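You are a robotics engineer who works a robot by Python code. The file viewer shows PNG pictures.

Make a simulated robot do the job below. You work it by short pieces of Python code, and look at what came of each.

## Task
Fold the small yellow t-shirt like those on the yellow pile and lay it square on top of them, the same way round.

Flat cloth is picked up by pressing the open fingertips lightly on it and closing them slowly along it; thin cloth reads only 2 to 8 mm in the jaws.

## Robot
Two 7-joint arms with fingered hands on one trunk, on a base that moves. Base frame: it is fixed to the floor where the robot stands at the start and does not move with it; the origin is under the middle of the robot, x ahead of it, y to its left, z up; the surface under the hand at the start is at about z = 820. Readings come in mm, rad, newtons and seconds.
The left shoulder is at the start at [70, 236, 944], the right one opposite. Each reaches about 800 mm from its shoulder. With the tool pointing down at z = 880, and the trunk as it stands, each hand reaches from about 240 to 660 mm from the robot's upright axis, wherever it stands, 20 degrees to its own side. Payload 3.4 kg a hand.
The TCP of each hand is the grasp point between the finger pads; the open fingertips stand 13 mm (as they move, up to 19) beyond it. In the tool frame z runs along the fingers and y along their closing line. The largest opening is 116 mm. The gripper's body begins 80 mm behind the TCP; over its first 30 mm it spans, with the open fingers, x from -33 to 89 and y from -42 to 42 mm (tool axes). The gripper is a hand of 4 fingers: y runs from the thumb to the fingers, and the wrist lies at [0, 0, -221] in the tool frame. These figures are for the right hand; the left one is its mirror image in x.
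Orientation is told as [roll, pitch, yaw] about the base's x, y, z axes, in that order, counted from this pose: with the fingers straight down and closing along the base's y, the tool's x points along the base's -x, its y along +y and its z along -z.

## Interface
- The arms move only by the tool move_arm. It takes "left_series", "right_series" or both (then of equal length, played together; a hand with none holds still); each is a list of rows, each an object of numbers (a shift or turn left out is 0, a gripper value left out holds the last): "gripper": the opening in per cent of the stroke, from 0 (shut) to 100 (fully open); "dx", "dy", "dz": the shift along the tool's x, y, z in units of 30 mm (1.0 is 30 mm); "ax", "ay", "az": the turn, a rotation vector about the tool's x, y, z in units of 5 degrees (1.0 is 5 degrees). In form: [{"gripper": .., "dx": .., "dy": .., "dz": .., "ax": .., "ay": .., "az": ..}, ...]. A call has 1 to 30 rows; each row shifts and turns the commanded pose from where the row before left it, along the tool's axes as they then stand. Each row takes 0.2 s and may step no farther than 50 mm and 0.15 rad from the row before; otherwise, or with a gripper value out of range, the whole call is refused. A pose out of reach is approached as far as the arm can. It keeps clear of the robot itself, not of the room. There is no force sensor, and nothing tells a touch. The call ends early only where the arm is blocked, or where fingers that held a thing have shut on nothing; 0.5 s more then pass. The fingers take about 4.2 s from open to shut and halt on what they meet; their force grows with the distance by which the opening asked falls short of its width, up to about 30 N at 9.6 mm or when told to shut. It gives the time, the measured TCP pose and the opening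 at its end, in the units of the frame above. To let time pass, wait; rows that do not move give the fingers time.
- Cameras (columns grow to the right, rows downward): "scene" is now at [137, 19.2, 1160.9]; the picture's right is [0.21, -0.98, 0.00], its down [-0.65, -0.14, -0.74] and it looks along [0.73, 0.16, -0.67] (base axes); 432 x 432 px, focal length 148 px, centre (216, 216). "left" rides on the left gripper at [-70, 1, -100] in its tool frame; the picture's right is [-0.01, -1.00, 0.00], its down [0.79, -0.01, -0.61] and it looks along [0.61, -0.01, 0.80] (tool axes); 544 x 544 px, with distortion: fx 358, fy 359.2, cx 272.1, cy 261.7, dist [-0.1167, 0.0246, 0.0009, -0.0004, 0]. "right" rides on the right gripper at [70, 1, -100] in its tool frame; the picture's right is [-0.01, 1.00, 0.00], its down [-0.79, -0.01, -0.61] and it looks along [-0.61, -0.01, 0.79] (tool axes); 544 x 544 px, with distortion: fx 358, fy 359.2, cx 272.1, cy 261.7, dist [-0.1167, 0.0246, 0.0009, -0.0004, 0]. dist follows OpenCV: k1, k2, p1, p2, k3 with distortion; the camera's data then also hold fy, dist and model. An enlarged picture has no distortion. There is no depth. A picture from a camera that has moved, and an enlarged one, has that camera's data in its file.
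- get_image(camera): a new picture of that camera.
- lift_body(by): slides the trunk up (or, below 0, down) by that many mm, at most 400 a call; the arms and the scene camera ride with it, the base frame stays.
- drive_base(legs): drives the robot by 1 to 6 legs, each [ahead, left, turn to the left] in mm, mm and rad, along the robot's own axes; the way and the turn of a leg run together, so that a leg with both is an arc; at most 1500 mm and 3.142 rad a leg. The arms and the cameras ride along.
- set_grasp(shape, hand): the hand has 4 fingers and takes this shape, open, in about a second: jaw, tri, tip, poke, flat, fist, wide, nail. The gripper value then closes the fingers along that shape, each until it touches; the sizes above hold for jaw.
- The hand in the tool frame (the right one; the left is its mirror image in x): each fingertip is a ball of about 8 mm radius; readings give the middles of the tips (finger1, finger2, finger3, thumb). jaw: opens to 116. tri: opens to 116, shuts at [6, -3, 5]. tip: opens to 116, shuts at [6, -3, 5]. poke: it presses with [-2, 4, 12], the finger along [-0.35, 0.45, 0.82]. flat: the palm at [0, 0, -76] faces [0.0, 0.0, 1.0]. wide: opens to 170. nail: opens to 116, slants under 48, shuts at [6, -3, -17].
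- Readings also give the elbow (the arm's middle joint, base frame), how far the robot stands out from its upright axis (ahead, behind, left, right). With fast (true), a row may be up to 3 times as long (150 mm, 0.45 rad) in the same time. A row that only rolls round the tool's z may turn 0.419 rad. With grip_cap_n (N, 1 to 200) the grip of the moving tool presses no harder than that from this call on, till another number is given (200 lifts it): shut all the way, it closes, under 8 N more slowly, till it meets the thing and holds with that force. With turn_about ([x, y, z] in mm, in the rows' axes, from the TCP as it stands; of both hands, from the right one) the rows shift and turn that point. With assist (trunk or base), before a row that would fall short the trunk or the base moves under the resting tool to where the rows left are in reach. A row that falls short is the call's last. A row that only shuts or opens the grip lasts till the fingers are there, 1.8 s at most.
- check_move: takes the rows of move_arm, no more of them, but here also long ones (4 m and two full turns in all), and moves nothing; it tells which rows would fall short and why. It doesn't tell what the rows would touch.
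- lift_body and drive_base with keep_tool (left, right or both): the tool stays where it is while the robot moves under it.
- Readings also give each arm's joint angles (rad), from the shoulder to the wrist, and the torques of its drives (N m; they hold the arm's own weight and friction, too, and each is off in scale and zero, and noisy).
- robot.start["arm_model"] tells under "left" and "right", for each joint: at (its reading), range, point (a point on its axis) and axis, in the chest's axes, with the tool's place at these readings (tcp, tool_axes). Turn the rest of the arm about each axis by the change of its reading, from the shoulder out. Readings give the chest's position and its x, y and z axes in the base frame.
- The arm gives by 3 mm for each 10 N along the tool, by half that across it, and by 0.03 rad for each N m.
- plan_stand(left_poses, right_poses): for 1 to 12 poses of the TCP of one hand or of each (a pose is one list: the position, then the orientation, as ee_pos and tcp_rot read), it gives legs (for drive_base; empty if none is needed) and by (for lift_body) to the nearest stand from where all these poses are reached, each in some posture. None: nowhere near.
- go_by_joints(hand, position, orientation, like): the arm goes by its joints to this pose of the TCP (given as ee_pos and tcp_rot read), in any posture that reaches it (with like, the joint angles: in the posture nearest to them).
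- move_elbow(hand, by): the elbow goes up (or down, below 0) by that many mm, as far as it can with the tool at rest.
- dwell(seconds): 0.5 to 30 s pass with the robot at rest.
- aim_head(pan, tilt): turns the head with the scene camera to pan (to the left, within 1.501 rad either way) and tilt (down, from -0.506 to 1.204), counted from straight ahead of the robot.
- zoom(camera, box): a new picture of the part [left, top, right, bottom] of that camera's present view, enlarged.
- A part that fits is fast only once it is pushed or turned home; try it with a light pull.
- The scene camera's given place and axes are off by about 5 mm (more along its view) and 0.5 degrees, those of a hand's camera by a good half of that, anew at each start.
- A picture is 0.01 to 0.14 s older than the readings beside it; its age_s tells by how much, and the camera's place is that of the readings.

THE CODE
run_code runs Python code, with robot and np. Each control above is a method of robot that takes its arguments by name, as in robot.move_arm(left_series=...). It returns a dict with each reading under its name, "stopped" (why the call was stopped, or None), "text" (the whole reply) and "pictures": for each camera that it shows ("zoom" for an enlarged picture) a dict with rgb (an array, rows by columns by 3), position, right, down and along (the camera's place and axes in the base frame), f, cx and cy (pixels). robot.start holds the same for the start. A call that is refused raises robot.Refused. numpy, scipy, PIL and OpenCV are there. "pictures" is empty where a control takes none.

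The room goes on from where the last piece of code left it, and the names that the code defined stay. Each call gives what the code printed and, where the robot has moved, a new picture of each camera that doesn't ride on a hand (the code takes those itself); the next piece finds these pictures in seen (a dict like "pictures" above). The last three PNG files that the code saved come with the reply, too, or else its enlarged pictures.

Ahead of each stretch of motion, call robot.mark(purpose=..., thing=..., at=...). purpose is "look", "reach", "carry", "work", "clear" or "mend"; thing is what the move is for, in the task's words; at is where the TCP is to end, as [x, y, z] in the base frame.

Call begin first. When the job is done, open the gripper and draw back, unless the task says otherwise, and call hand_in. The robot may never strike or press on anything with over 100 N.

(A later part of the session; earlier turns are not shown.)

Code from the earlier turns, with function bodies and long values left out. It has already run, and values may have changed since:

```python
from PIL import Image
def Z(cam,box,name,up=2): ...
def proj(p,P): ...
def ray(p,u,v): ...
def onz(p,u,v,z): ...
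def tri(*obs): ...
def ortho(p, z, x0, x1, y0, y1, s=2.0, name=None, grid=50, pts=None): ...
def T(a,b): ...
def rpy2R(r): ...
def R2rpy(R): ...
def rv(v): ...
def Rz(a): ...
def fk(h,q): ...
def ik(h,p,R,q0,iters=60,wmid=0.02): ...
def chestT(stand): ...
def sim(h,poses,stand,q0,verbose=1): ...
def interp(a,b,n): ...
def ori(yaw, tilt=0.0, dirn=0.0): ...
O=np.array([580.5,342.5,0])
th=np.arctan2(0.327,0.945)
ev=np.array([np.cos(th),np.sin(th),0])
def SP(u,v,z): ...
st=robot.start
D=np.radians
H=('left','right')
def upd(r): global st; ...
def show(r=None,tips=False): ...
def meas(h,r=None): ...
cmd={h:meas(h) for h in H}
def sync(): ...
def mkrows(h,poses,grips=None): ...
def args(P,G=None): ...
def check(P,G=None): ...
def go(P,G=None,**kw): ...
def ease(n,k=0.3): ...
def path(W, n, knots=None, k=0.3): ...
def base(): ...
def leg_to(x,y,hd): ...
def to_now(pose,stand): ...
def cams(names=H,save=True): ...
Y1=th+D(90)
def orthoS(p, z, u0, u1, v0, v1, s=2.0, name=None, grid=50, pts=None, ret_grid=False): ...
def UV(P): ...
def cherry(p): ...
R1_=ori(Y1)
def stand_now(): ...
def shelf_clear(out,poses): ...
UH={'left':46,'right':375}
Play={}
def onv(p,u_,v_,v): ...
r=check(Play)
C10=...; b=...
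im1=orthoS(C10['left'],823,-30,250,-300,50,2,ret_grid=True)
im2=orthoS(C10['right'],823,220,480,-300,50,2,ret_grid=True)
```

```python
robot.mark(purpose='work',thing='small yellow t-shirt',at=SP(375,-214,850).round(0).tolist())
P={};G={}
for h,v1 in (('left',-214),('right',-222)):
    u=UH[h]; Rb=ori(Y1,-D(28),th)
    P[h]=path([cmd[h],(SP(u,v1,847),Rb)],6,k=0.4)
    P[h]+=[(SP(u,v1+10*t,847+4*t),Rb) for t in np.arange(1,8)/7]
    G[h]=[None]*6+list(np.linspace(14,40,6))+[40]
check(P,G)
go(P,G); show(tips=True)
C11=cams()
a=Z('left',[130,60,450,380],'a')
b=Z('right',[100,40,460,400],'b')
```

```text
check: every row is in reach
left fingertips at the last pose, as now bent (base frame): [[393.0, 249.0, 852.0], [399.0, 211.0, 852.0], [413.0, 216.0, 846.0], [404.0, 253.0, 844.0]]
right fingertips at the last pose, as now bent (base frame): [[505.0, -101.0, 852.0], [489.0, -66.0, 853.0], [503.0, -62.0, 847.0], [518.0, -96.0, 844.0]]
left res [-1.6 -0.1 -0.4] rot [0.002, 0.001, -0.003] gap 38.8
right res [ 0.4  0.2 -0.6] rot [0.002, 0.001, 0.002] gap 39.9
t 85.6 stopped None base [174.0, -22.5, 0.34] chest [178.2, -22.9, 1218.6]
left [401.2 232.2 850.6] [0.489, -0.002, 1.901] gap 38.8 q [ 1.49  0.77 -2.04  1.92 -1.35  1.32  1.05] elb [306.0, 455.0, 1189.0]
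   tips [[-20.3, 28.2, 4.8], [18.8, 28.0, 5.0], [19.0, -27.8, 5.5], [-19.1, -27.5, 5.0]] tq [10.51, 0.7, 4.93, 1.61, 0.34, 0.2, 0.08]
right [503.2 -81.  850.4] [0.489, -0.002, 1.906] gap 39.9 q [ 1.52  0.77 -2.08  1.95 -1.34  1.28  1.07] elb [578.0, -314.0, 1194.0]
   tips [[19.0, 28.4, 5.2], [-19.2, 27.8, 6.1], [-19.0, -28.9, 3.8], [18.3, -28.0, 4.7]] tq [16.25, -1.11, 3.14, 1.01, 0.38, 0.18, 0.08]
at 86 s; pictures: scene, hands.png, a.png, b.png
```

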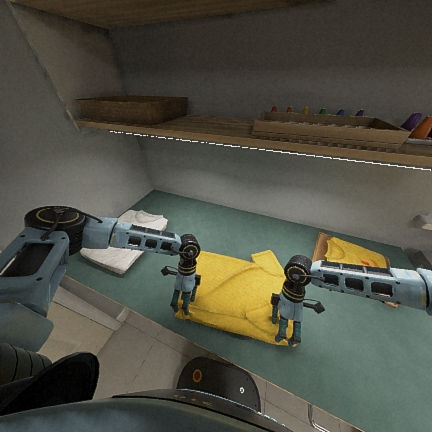

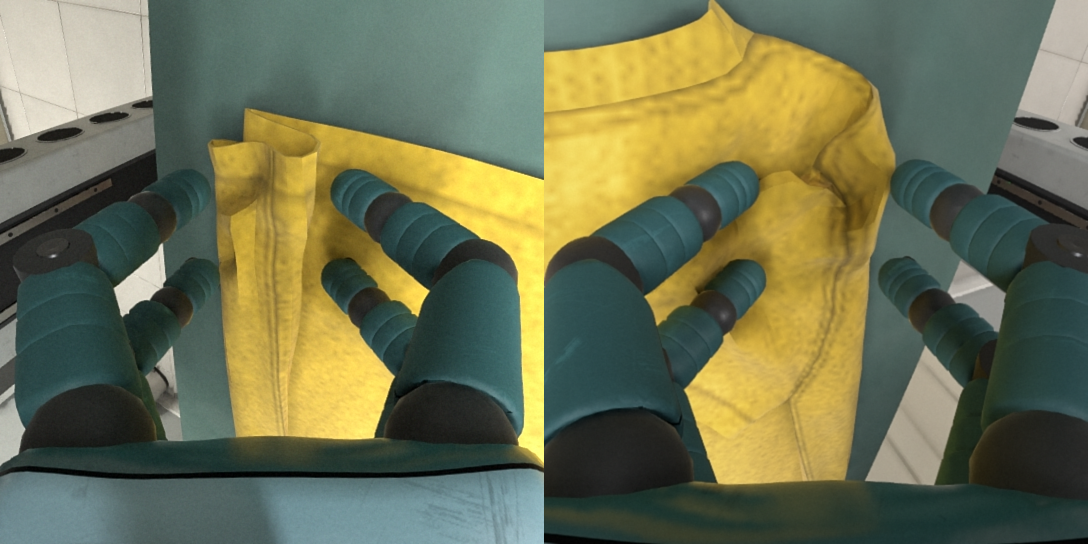

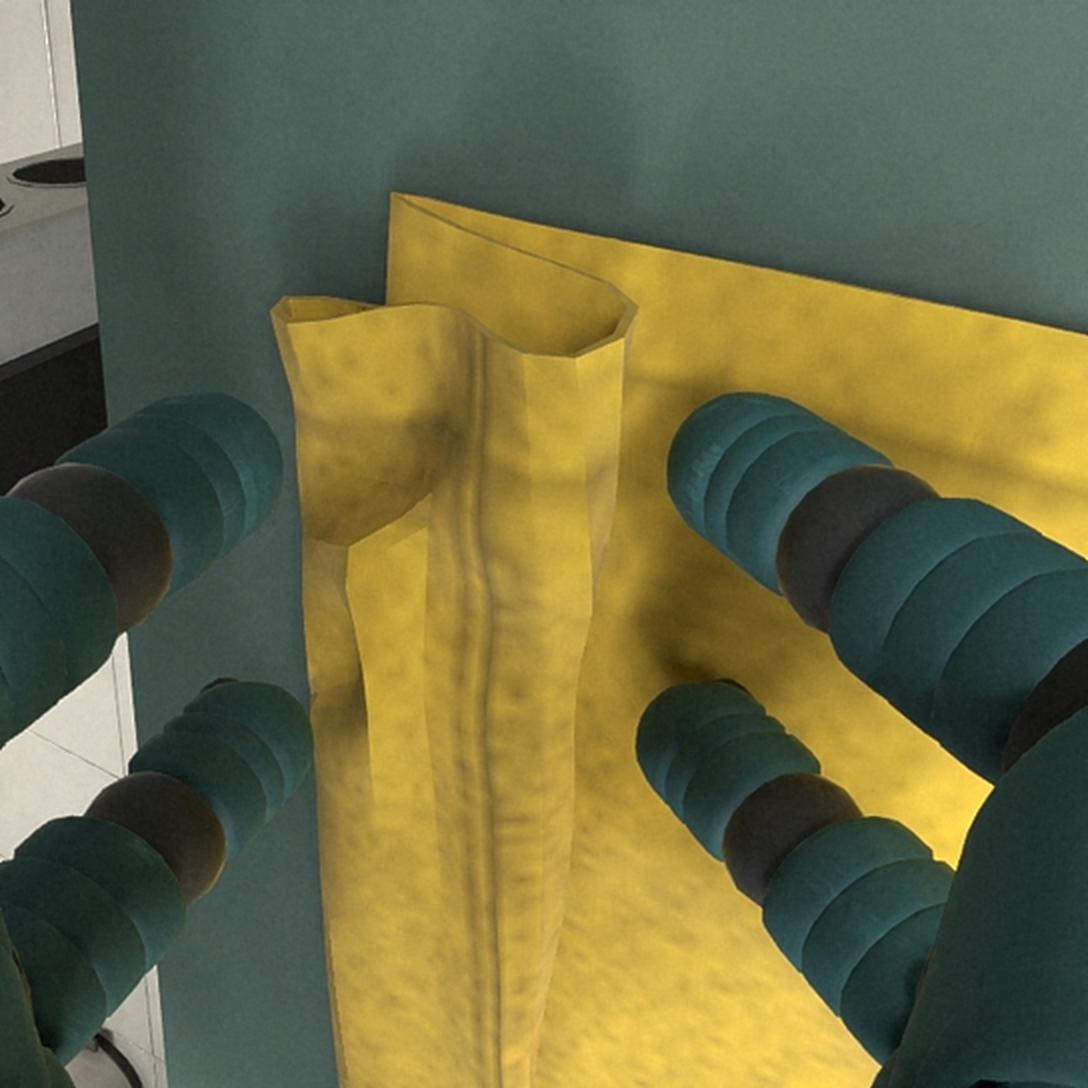

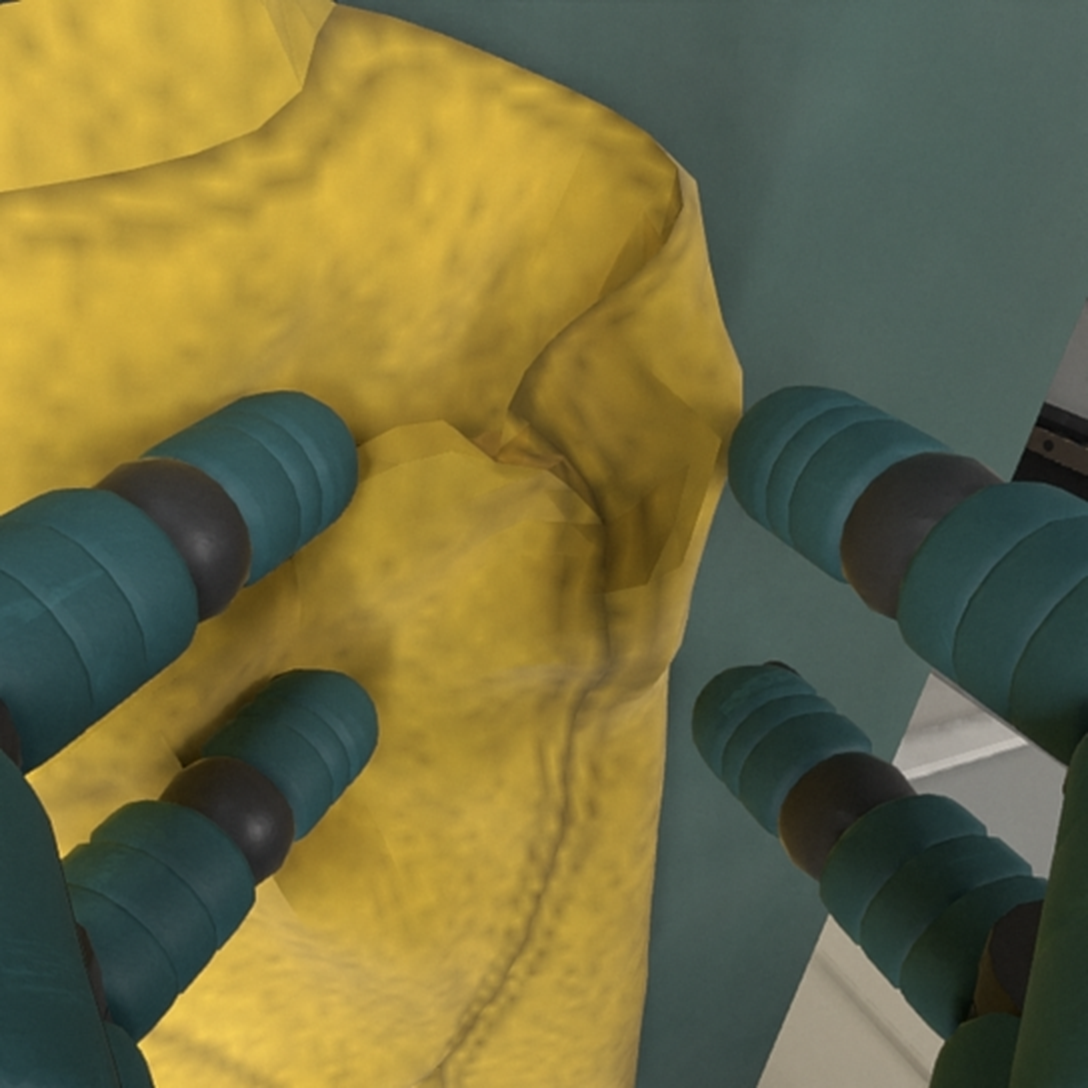

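```python
im1=orthoS(C11['left'],828,-20,160,-280,-100,3,ret_grid=True,grid=20); im2=orthoS(C11['right'],828,280,470,-280,-100,3,ret_grid=True,grid=20)
Image.fromarray(np.hstack([im1,im2])).save('o1.png')
b=Z('scene',[160,235,320,375],'b')
orthoS(b,825,-40,490,-300,150,1.9,'o2');
```

```text
at 86 s; pictures: o1.png, b.png, o2.png
```

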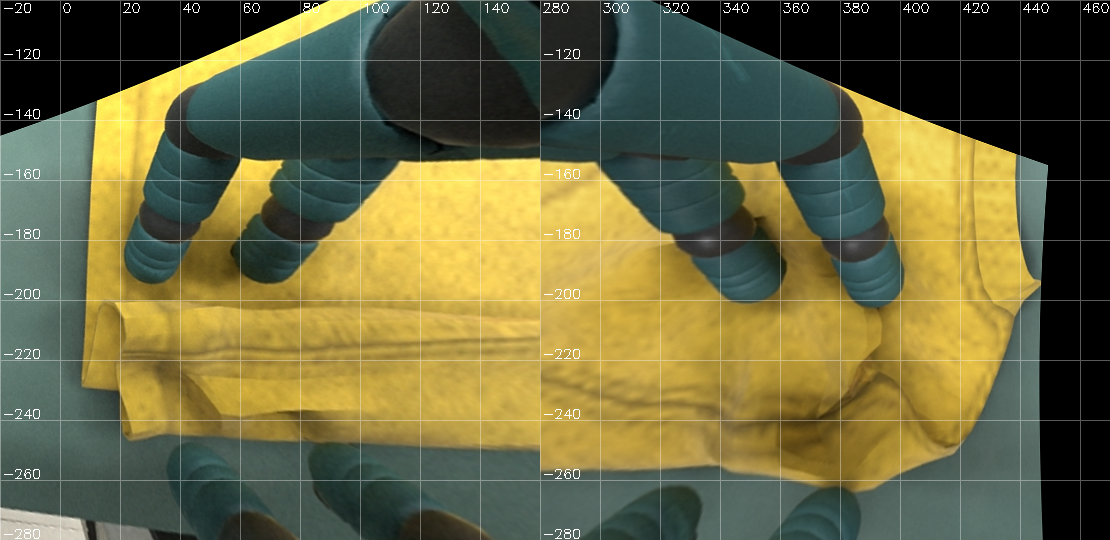

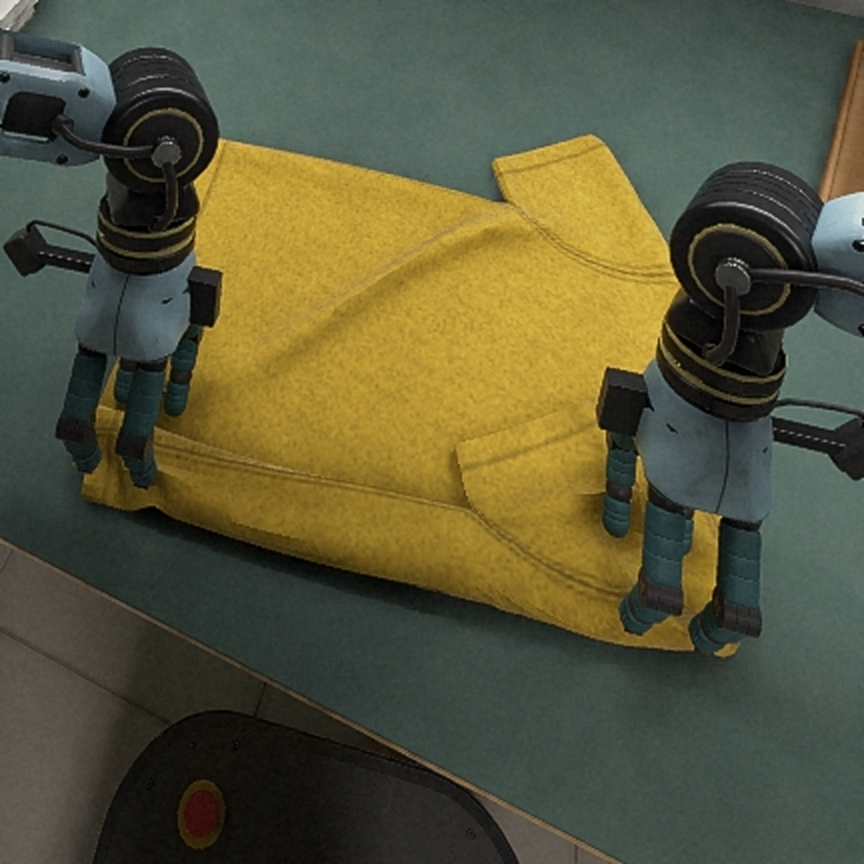

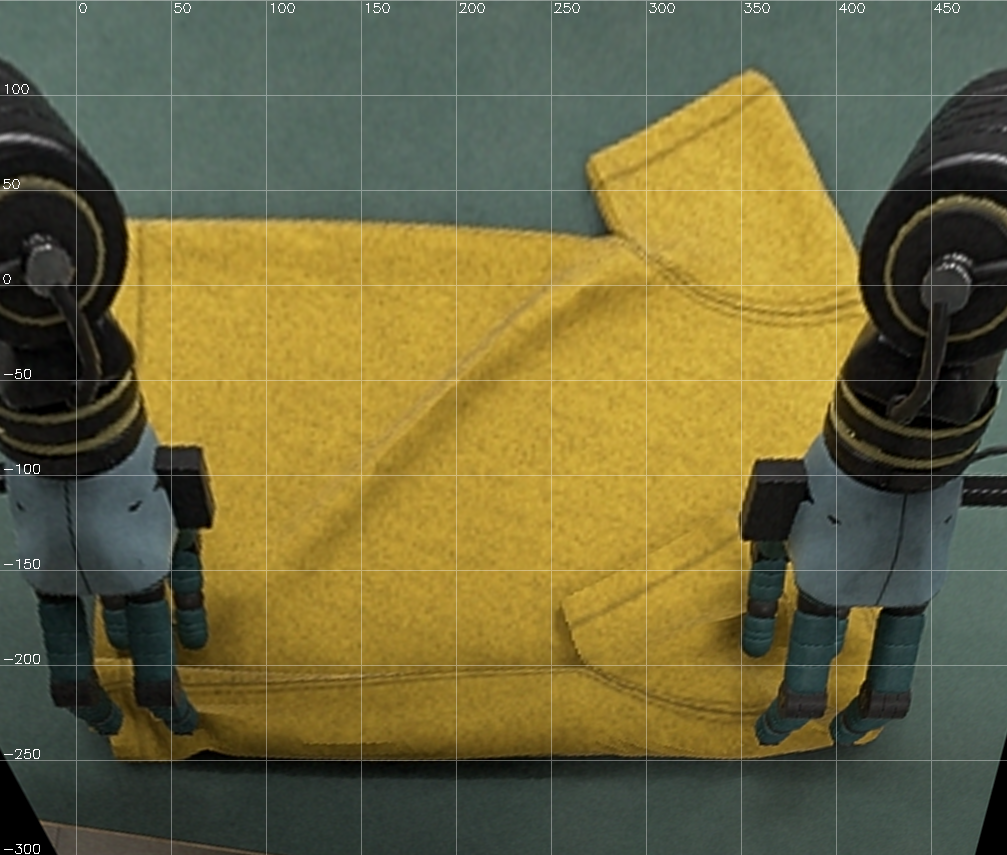

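```python
def tip_pose(P_,R,off): return (np.asarray(P_)-R@np.asarray(off,float),R)
Rb=ori(Y1,-D(20),th); off=(0,-28,5)
robot.mark(purpose='work',thing='small yellow t-shirt',at=SP(312,-130,845).round(0).tolist())
P={}
for h,(u0,v0),(u1,v1) in (('left',(48,-214),(41,-159)),('right',(314,-163),(316,-106))):
    T_=lambda u,v,z: tip_pose(SP(u,v,z),Rb,off)
    c0=UV(cmd[h][0]+cmd[h][1]@np.array(off))
    P[h]=path([cmd[h],T_(c0[0]*.8+u0*.2,c0[1]*.85+v0*.15,850),T_(u0,v0,852),T_(u0,v0,834)],8,knots=[0,1,2.4,3.4],k=0.3)+[T_(u0,v0,831.5)]
check(P)
go(P); show(tips=True)
C12=cams()
```

```text
check: every row is in reach
left fingertips at the last pose, as now bent (base frame): [[337.0, 228.0, 850.0], [350.0, 192.0, 850.0], [399.0, 209.0, 831.0], [387.0, 245.0, 831.0]]
right fingertips at the last pose, as now bent (base frame): [[486.0, -43.0, 850.0], [474.0, -7.0, 850.0], [525.0, 11.0, 832.0], [536.0, -25.0, 831.0]]
left res [-0.9 -0.   1.2] rot [0.001, 0.002, -0.003] gap 38.8
right res [ 0.5 -0.1  0.7] rot [0.003, -0.002, 0.004] gap 39.5
t 87.7 stopped None base [174.0, -22.5, 0.34] chest [177.9, -22.8, 1219.4]
left [369.8 219.1 847. ] [0.351, -0.002, 1.901] gap 38.8 q [ 1.53  0.84 -2.11  2.16 -1.57  1.21  1.26] elb [287.0, 466.0, 1197.0]
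   tips [[-20.3, 28.2, 4.8], [18.8, 28.0, 5.0], [19.0, -27.8, 5.5], [-19.1, -27.5, 5.0]] tq [7.5, -0.23, 3.2, 1.58, 0.22, -0.06, 0.05]
right [506.4 -15.7 846.5] [0.346, -0.002, 1.908] gap 39.5 q [ 1.51  0.58 -2.03  1.91 -1.44  1.21  1.25] elb [590.0, -265.0, 1191.0]
   tips [[19.0, 28.4, 5.2], [-19.2, 27.8, 6.1], [-18.5, -27.9, 5.1], [18.3, -28.0, 4.7]] tq [15.05, -1.12, 2.97, 0.47, 0.3, 0.02, 0.16]
at 88 s; pictures: scene, hands.png
```

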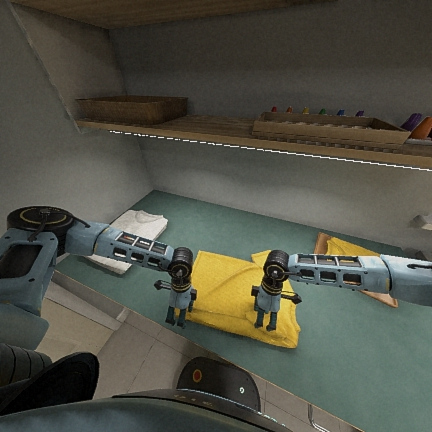

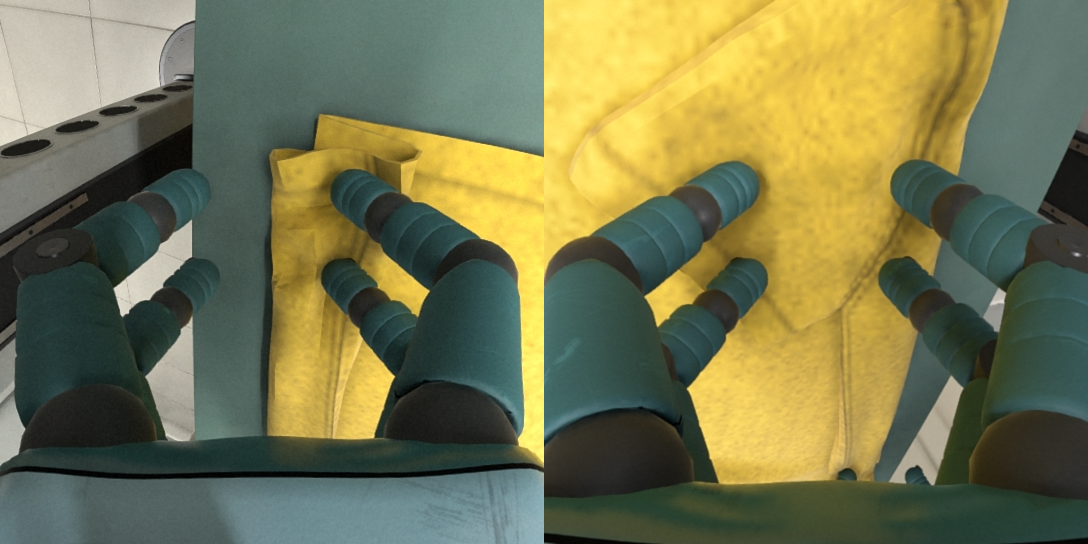

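```python
P={}
for h,(u0,v0),(u1,v1) in (('left',(48,-214),(41,-161)),('right',(314,-163),(316,-110))):
    P[h]=path([cmd[h],tip_pose(SP(u1,v1,831.2),Rb,off)],8,k=0.3)
go(P); show(tips=True)
C13=cams()
b=Z('scene',[160,235,320,375],'b')
orthoS(b,825,-40,490,-300,150,1.9,'o2');
```

```text
left res [-2.  -0.6  0.9] rot [0.001, 0.002, -0.003] gap 40.2
right res [-0.  -0.4  1. ] rot [0.003, -0.002, 0.004] gap 40.6
t 89.9 stopped None base [174.0, -22.5, 0.34] chest [177.2, -23.0, 1219.2]
left [416.5 242.5 846.4] [0.351, -0.002, 1.901] gap 40.2 q [ 1.52  0.8  -2.06  1.98 -1.48  1.25  1.1 ] elb [299.0, 460.0, 1196.0]
   tips [[-20.3, 28.2, 4.8], [18.8, 28.0, 5.0], [18.7, -27.9, 3.6], [-19.1, -27.5, 5.0]] tq [9.4, -0.06, 4.56, 0.2, -0.39, -0.13, 0.01]
right [556.6  -0.5 846.5] [0.346, -0.002, 1.908] gap 40.6 q [ 1.49  0.53 -1.98  1.7  -1.37  1.27  1.09] elb [592.0, -250.0, 1188.0]
   tips [[19.0, 28.4, 5.2], [-19.2, 27.8, 6.1], [-18.5, -27.9, 5.1], [18.1, -29.0, 3.7]] tq [19.07, -0.09, 3.33, -0.11, -0.12, 0.06, 0.16]
at 90 s; pictures: scene, hands.png, b.png, o2.png
```

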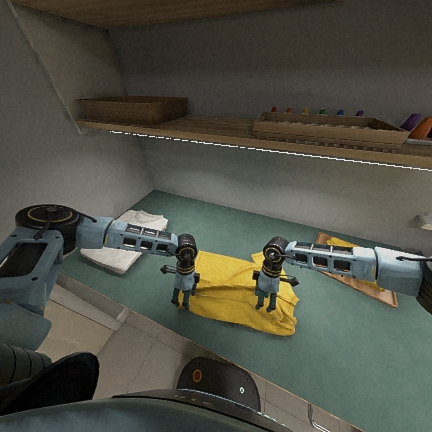

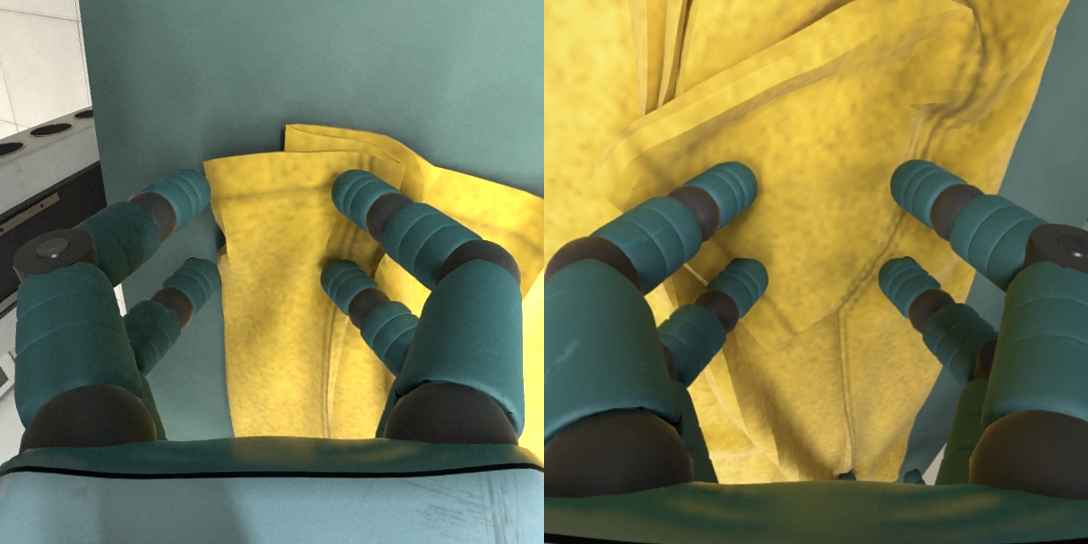

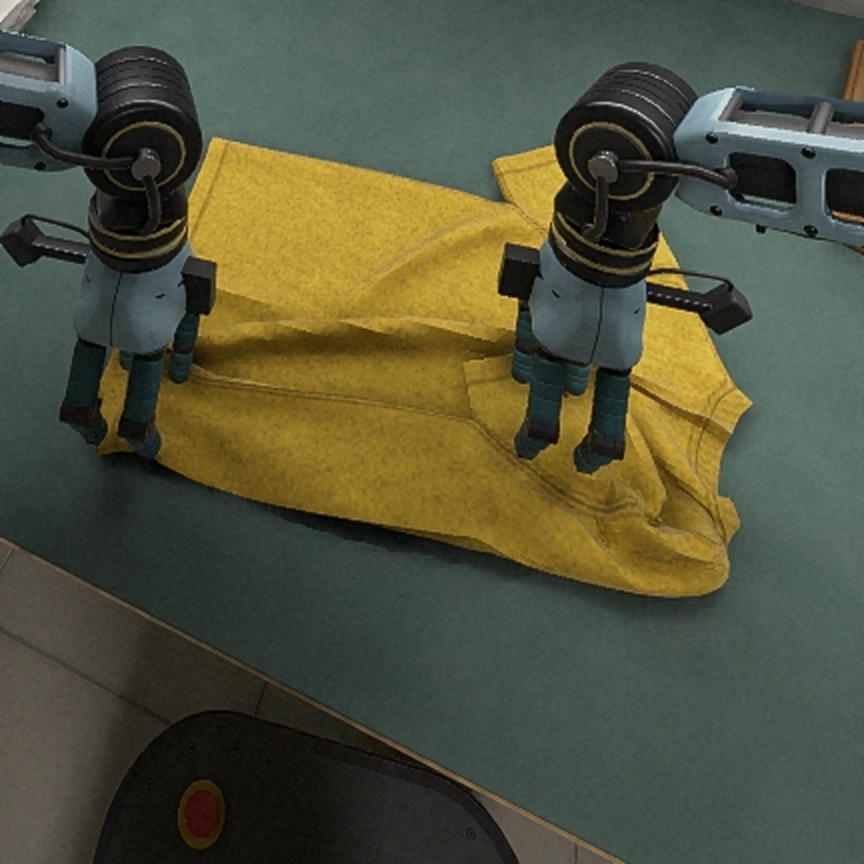

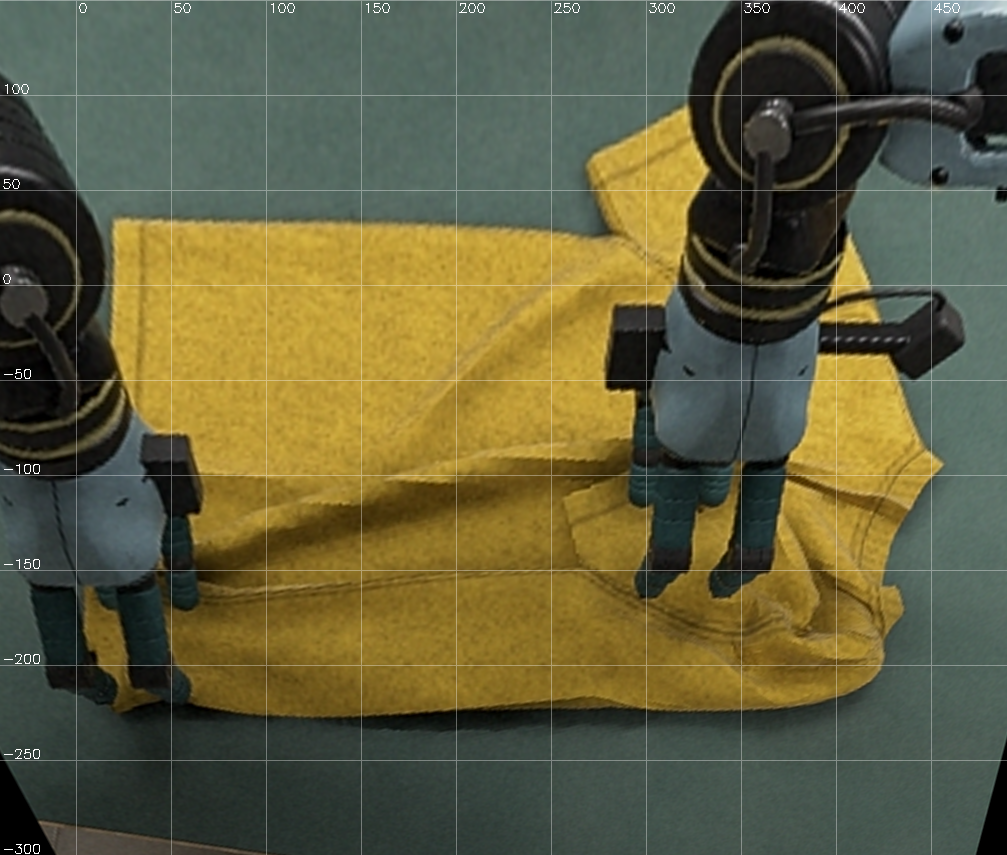

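```python
a=Z('left',[180,80,500,400],'a')
b=Z('right',[0,0,544,544],'b')
c=Z('scene',[250,280,310,340],'c')
```

```text
at 90 s; pictures: a.png, b.png, c.png
```

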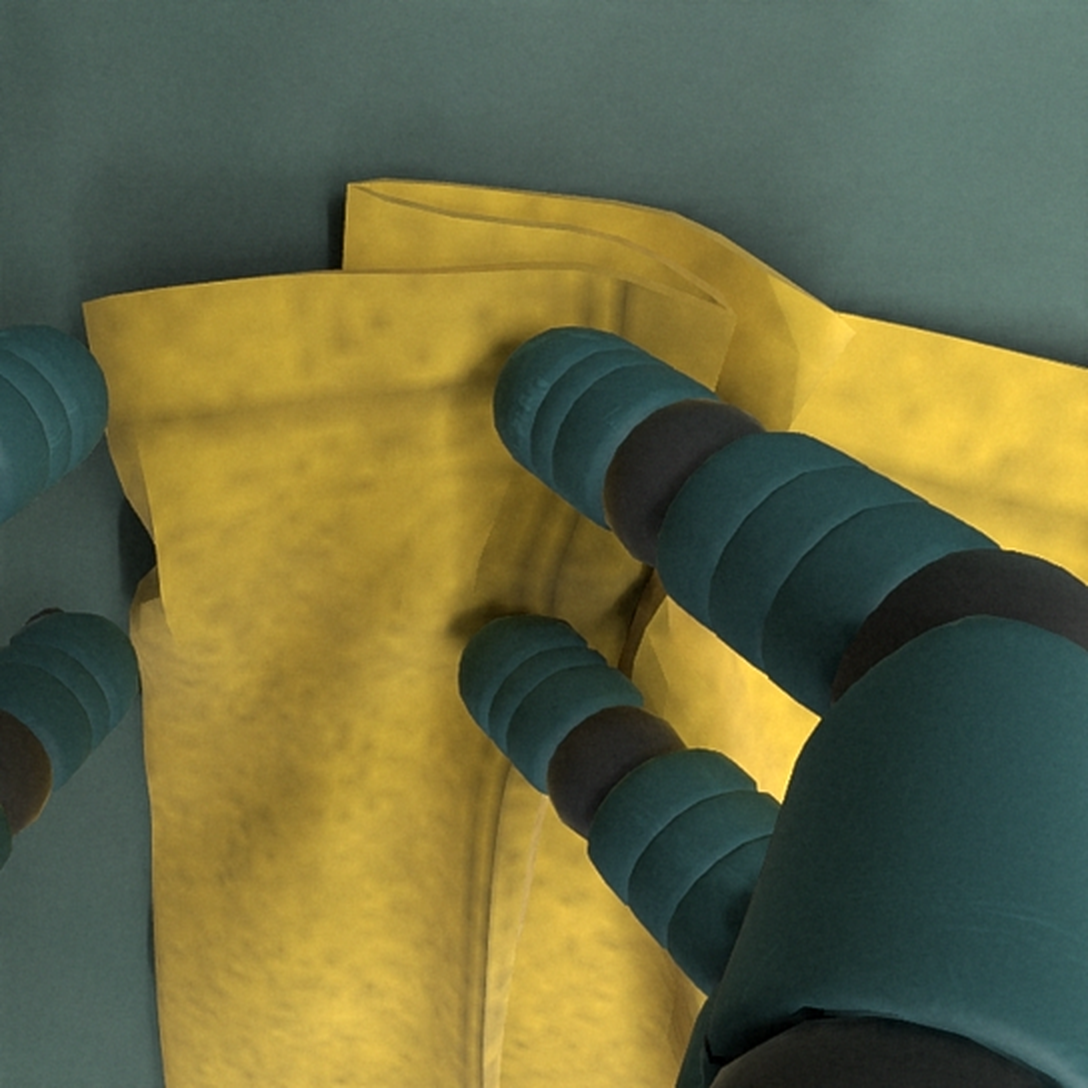

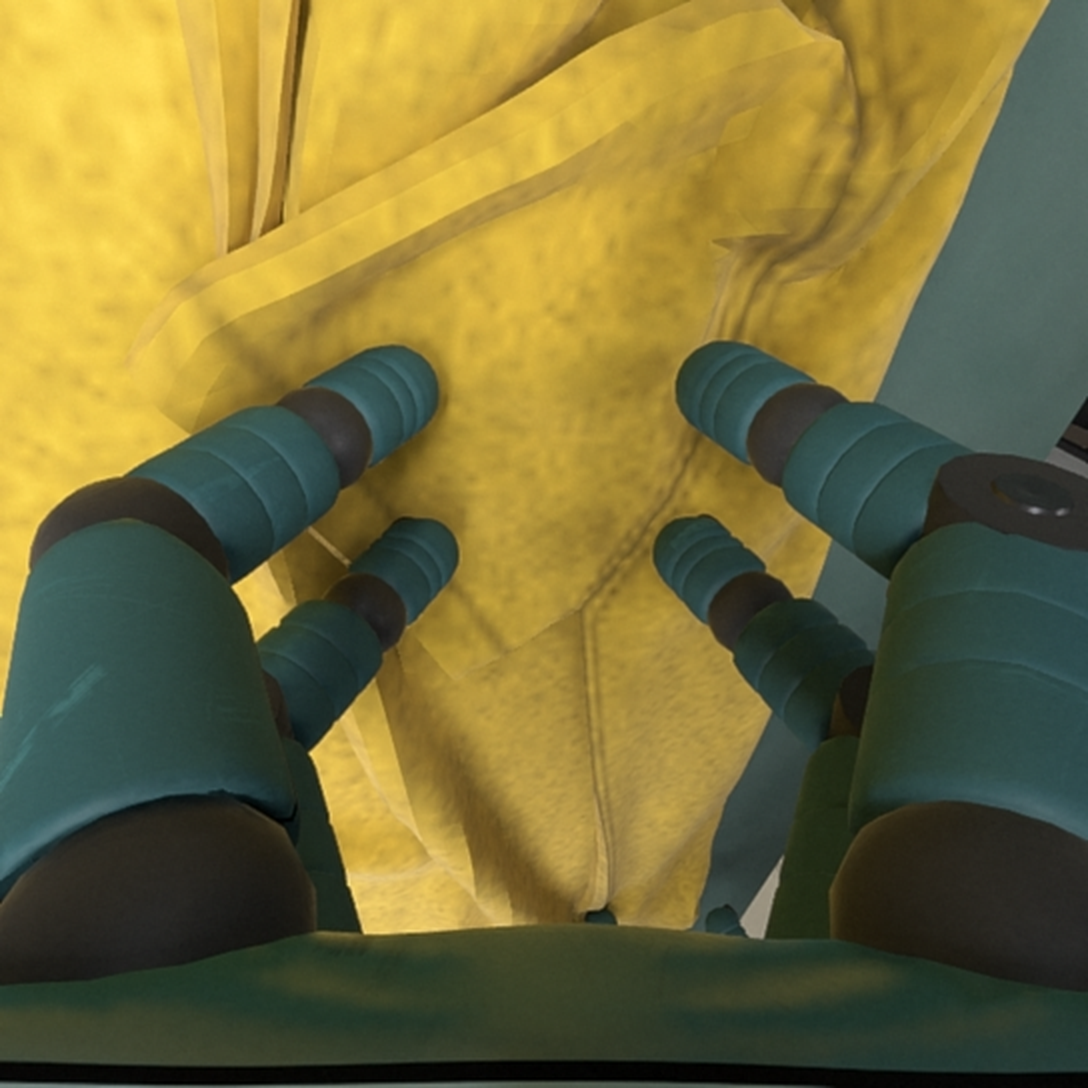

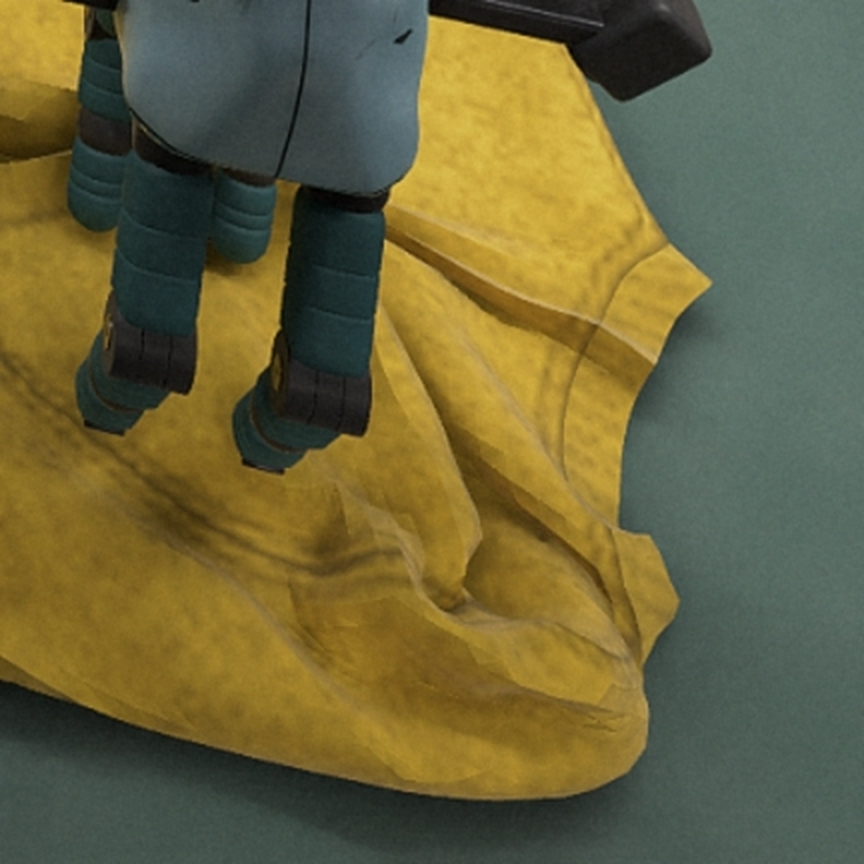

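```python
robot.mark(purpose='mend',thing='small yellow t-shirt',at=SP(314,-190,846).round(0).tolist())
P={}
for h,(u0,v0) in (('left',(42,-217)),('right',(316,-166))):
    P[h]=path([cmd[h],tip_pose(SP(u0,v0,831.3),Rb,off)],8,k=0.3)+[tip_pose(SP(u0,v0,835),Rb,off),tip_pose(SP(u0,v0+2,846),Rb,off),tip_pose(SP(u0,v0+8,858),Rb,off)]
go(P); show(tips=True)
C14=cams()
b=Z('scene',[160,235,320,375],'b')
orthoS(b,825,-40,490,-300,150,1.9,'o2');
```

```text
left res [-1.2 -0.3  0.4] rot [0.001, -0.002, -0.002] gap 39.9
right res [ 0.2 -0.3  0.1] rot [0.003, -0.002, 0.004] gap 39.9
t 92.9 stopped None base [174.0, -22.5, 0.34] chest [178.1, -22.5, 1219.3]
left [372.3 226.1 872.7] [0.347, 0.0, 1.902] gap 39.9 q [ 1.59  0.9  -2.09  2.21 -1.52  1.26  1.24] elb [276.0, 472.0, 1209.0]
   tips [[-20.3, 28.2, 4.8], [18.8, 28.0, 5.0], [18.5, -27.4, 5.2], [-18.6, -28.0, 2.5]] tq [9.17, -0.61, 4.62, 1.37, 0.3, 0.15, 0.01]
right [511.5 -16.1 872.4] [0.346, -0.002, 1.908] gap 39.9 q [ 1.57  0.61 -2.01  1.94 -1.39  1.25  1.25] elb [590.0, -271.0, 1206.0]
   tips [[19.0, 28.4, 5.2], [-19.2, 27.8, 6.1], [-18.5, -27.9, 5.1], [18.2, -28.6, 5.2]] tq [17.74, -0.24, 3.39, 0.69, 0.4, 0.28, 0.07]
at 93 s; pictures: scene, hands.png, b.png, o2.png
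```

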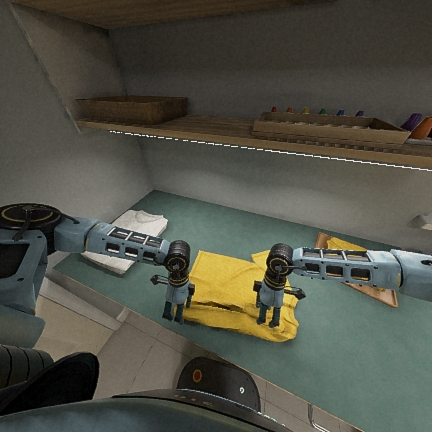

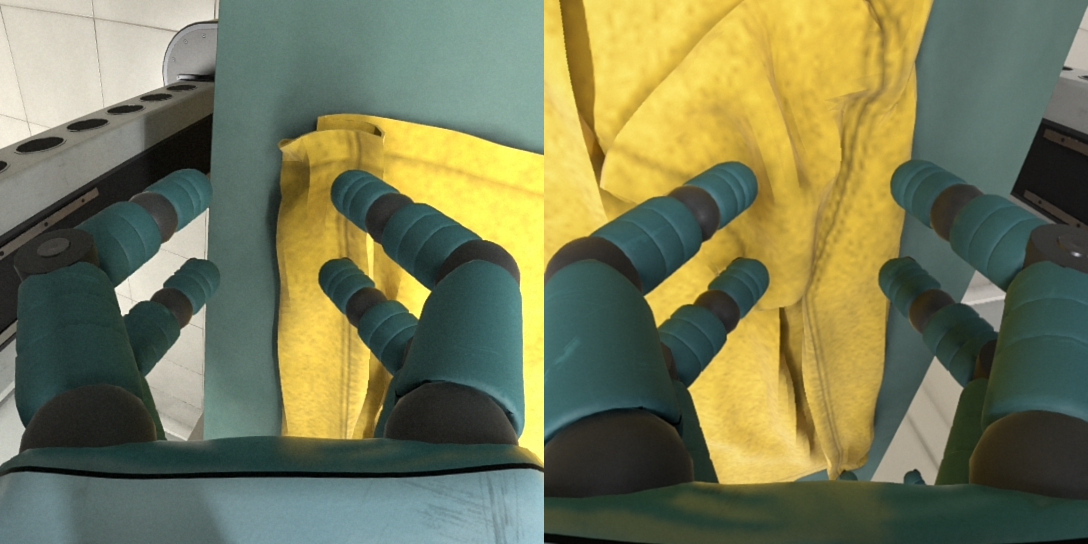

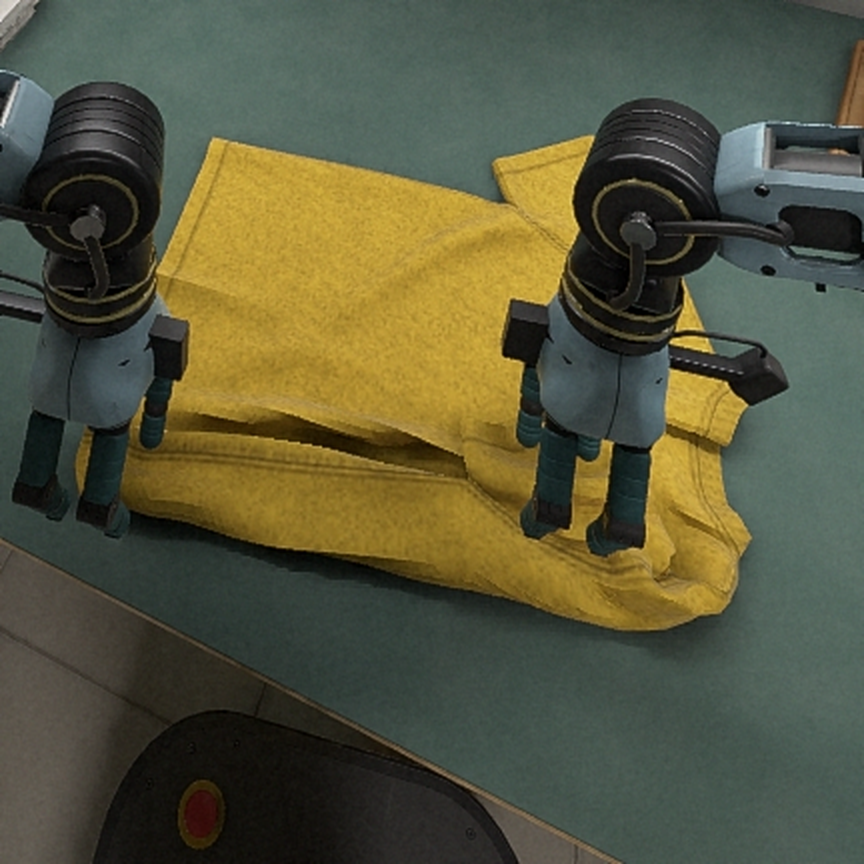

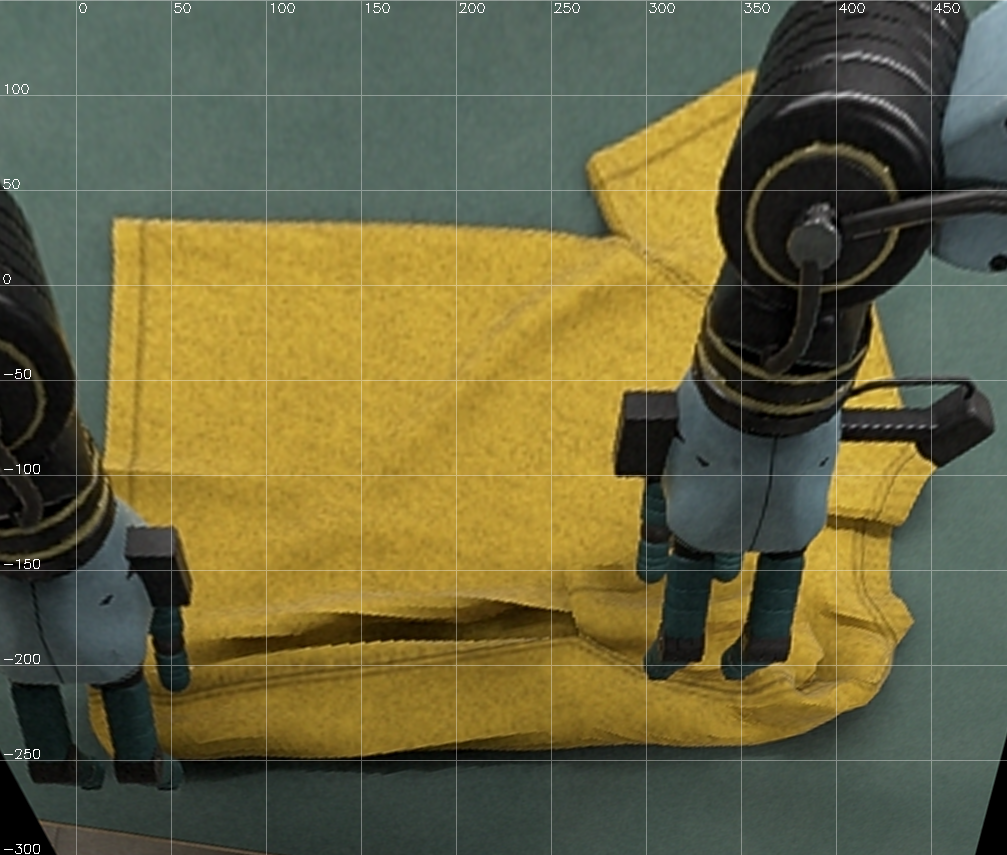

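```python
im1=orthoS(C14['left'],827,-20,160,-280,-100,3,ret_grid=True,grid=20); im2=orthoS(C14['right'],827,220,400,-260,-80,3,ret_grid=True,grid=20)
Image.fromarray(np.hstack([im1,im2])).save('o1.png')
a=Z('left',[240,80,440,280],'a')
b=Z('right',[0,0,400,400],'b')
```

```text
at 93 s; pictures: o1.png, a.png, b.png
```

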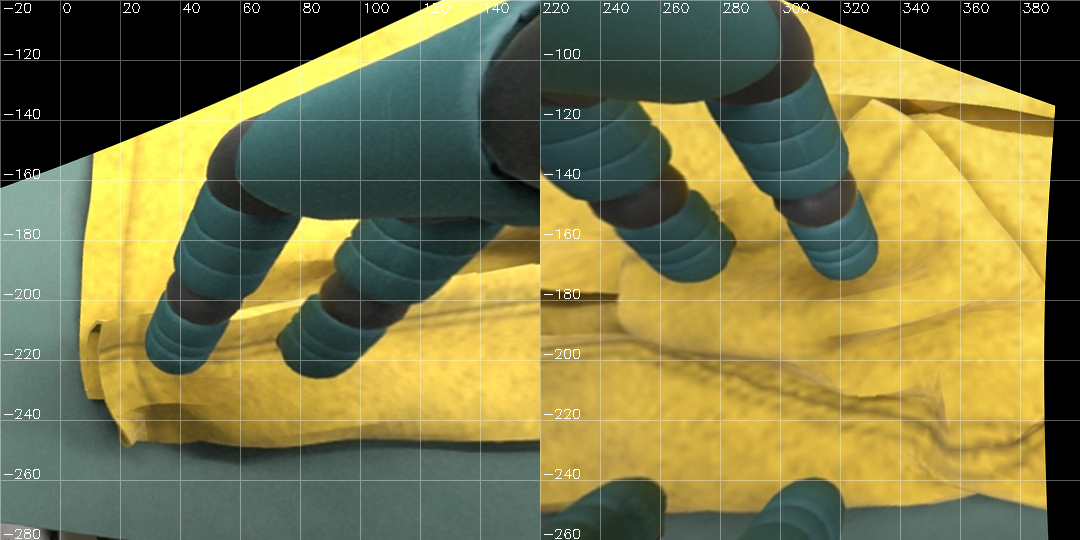

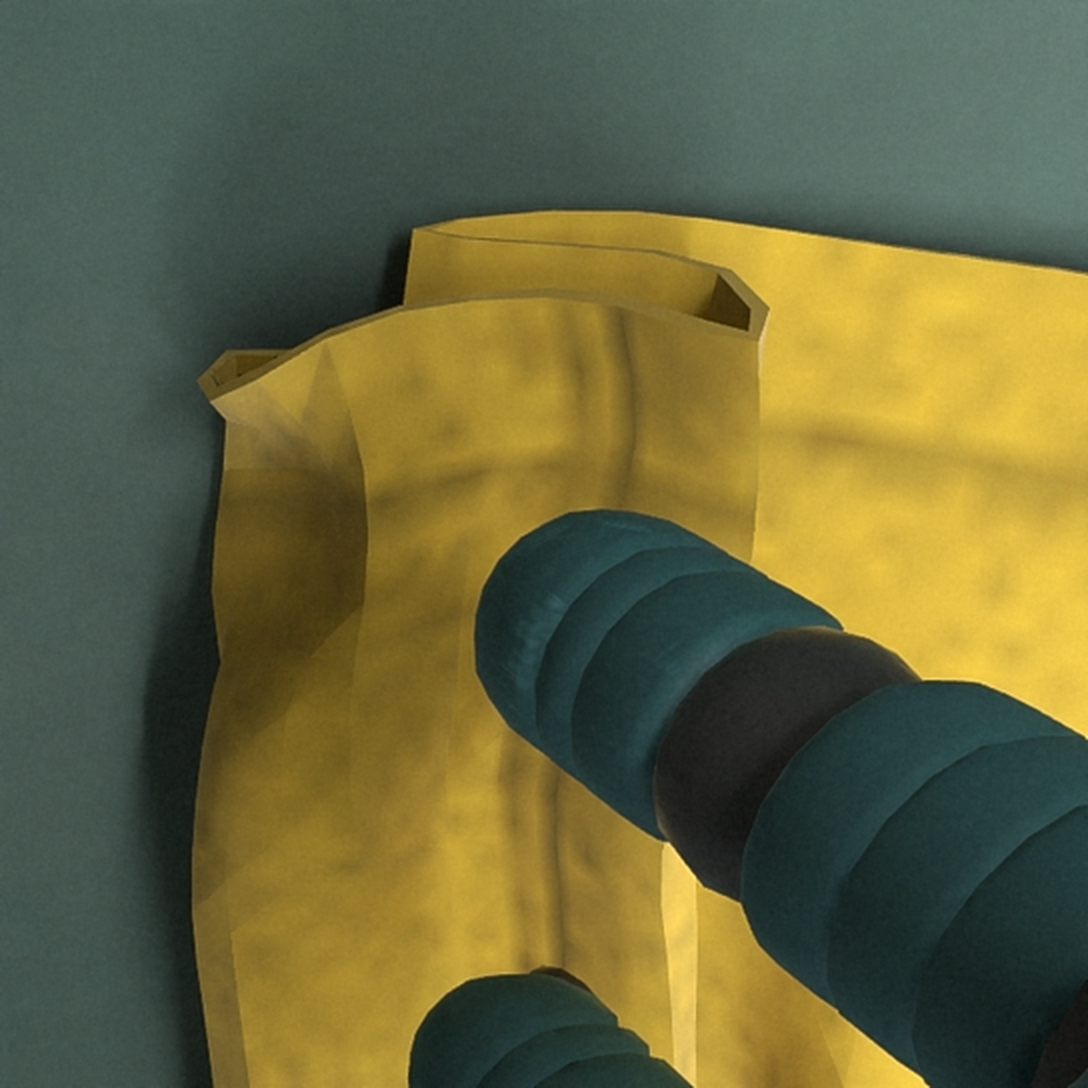

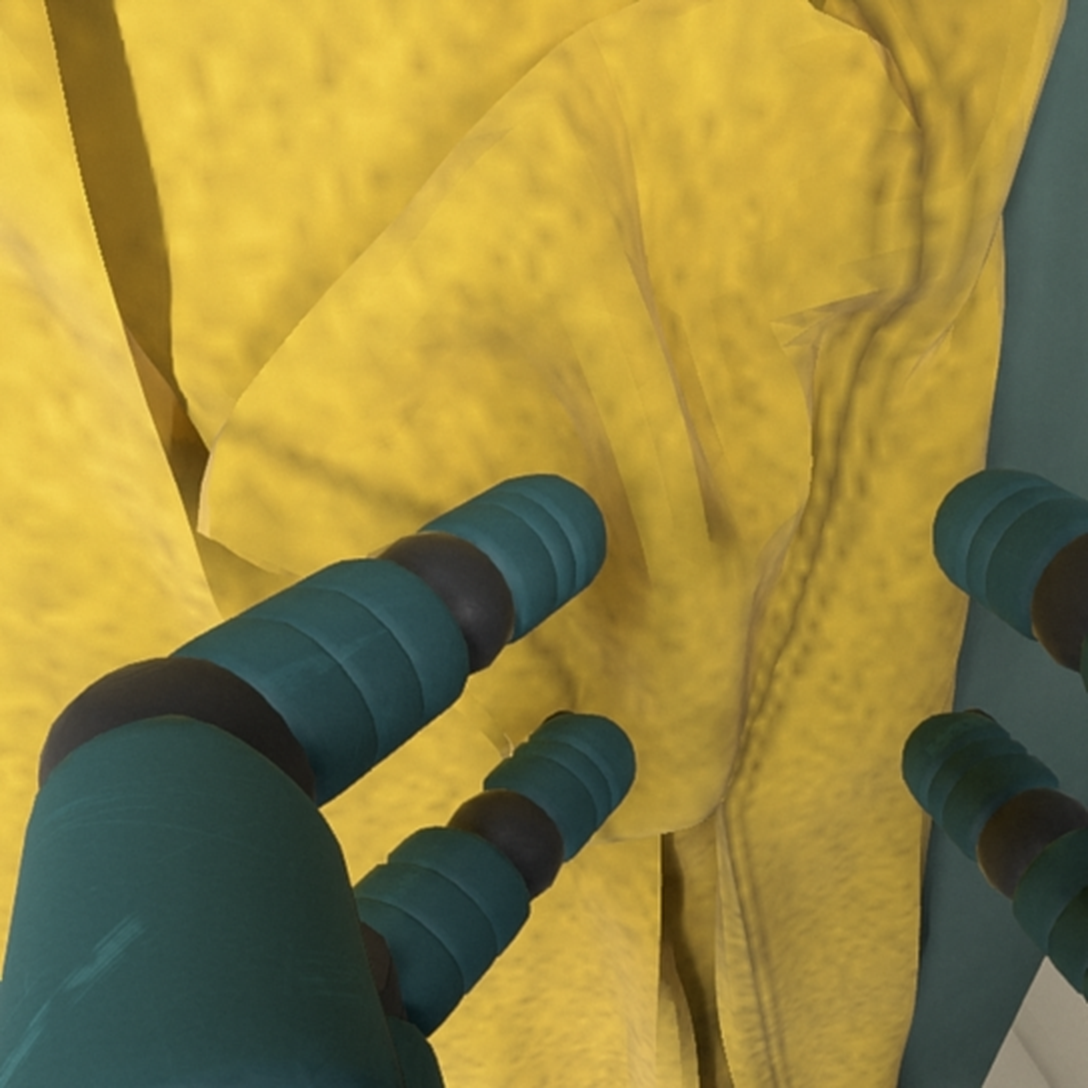

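```python
robot.mark(purpose='mend',thing='small yellow t-shirt',at=SP(357,-157,838).round(0).tolist())
Rr=ori(Y1-D(54))
P={'left':path([cmd['left'],(SP(46,-213,856),R1_)],10),'right':path([cmd['right'],(SP(357,-157,858),Rr)],10)}
G={'left':[34,28,25]+[25]*7,'right':[36,32]+[32]*8}
check(P,G); go(P,G); show(tips=True)
C15=cams()
def tipsUV(h):
    p,R=meas(h); return [UV(t)[:2] for t in np.array(st[h+'_fingertips'])@R.T+p]
im1=orthoS(C15['left'],828,-20,130,-280,-130,3.6,ret_grid=True,grid=20,pts=tipsUV('left')); im2=orthoS(C15['right'],828,280,430,-240,-90,3.6,ret_grid=True,grid=20,pts=tipsUV('right'))
Image.fromarray(np.hstack([im1,im2])).save('o1.png')
b=Z('right',[70,20,470,420],'b')
```

```text
check: every row is in reach
left fingertips at the last pose, as now bent (base frame): [[361.0, 238.0, 851.0], [373.0, 202.0, 851.0], [425.0, 220.0, 851.0], [414.0, 256.0, 852.0]]
right fingertips at the last pose, as now bent (base frame): [[515.0, -46.0, 853.0], [537.0, -15.0, 853.0], [583.0, -47.0, 853.0], [562.0, -77.0, 853.0]]
left res [-1.6 -0.5  0.6] rot [-0.003, -0.001, -0.003] gap 24.8
right res [ 0.3 -0.3  0.1] rot [0.001, -0.003, 0.001] gap 32.2
t 95.4 stopped None base [174.0, -22.5, 0.34] chest [177.9, -22.9, 1219.7]
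left [392.7 228.9 856.6] [0.0, 0.003, 1.901] gap 24.8 q [ 1.59  0.93 -2.17  2.38 -2.01  1.17  1.53] elb [267.0, 476.0, 1207.9]
   tips [[-18.1, 20.5, 4.8], [19.5, 20.1, 4.3], [19.0, -19.5, 5.0], [-18.6, -19.8, 4.3]] tq [8.38, 0.34, 3.94, 2.35, -0.07, -0.01, 0.05]
right [549.2 -46.5 858.1] [-0.002, -0.003, 0.962] gap 32.2 q [ 1.63  0.78 -2.13  2.18 -1.85  1.13  2.4 ] elb [578.0, -318.0, 1218.0]
   tips [[18.9, 23.4, 5.2], [-19.2, 23.5, 5.1], [-18.6, -24.0, 3.4], [18.3, -24.5, 4.1]] tq [14.91, -0.54, 3.18, 1.01, 0.03, 0.22, 0.14]
at 95 s; pictures: scene, hands.png, o1.png, b.png
```

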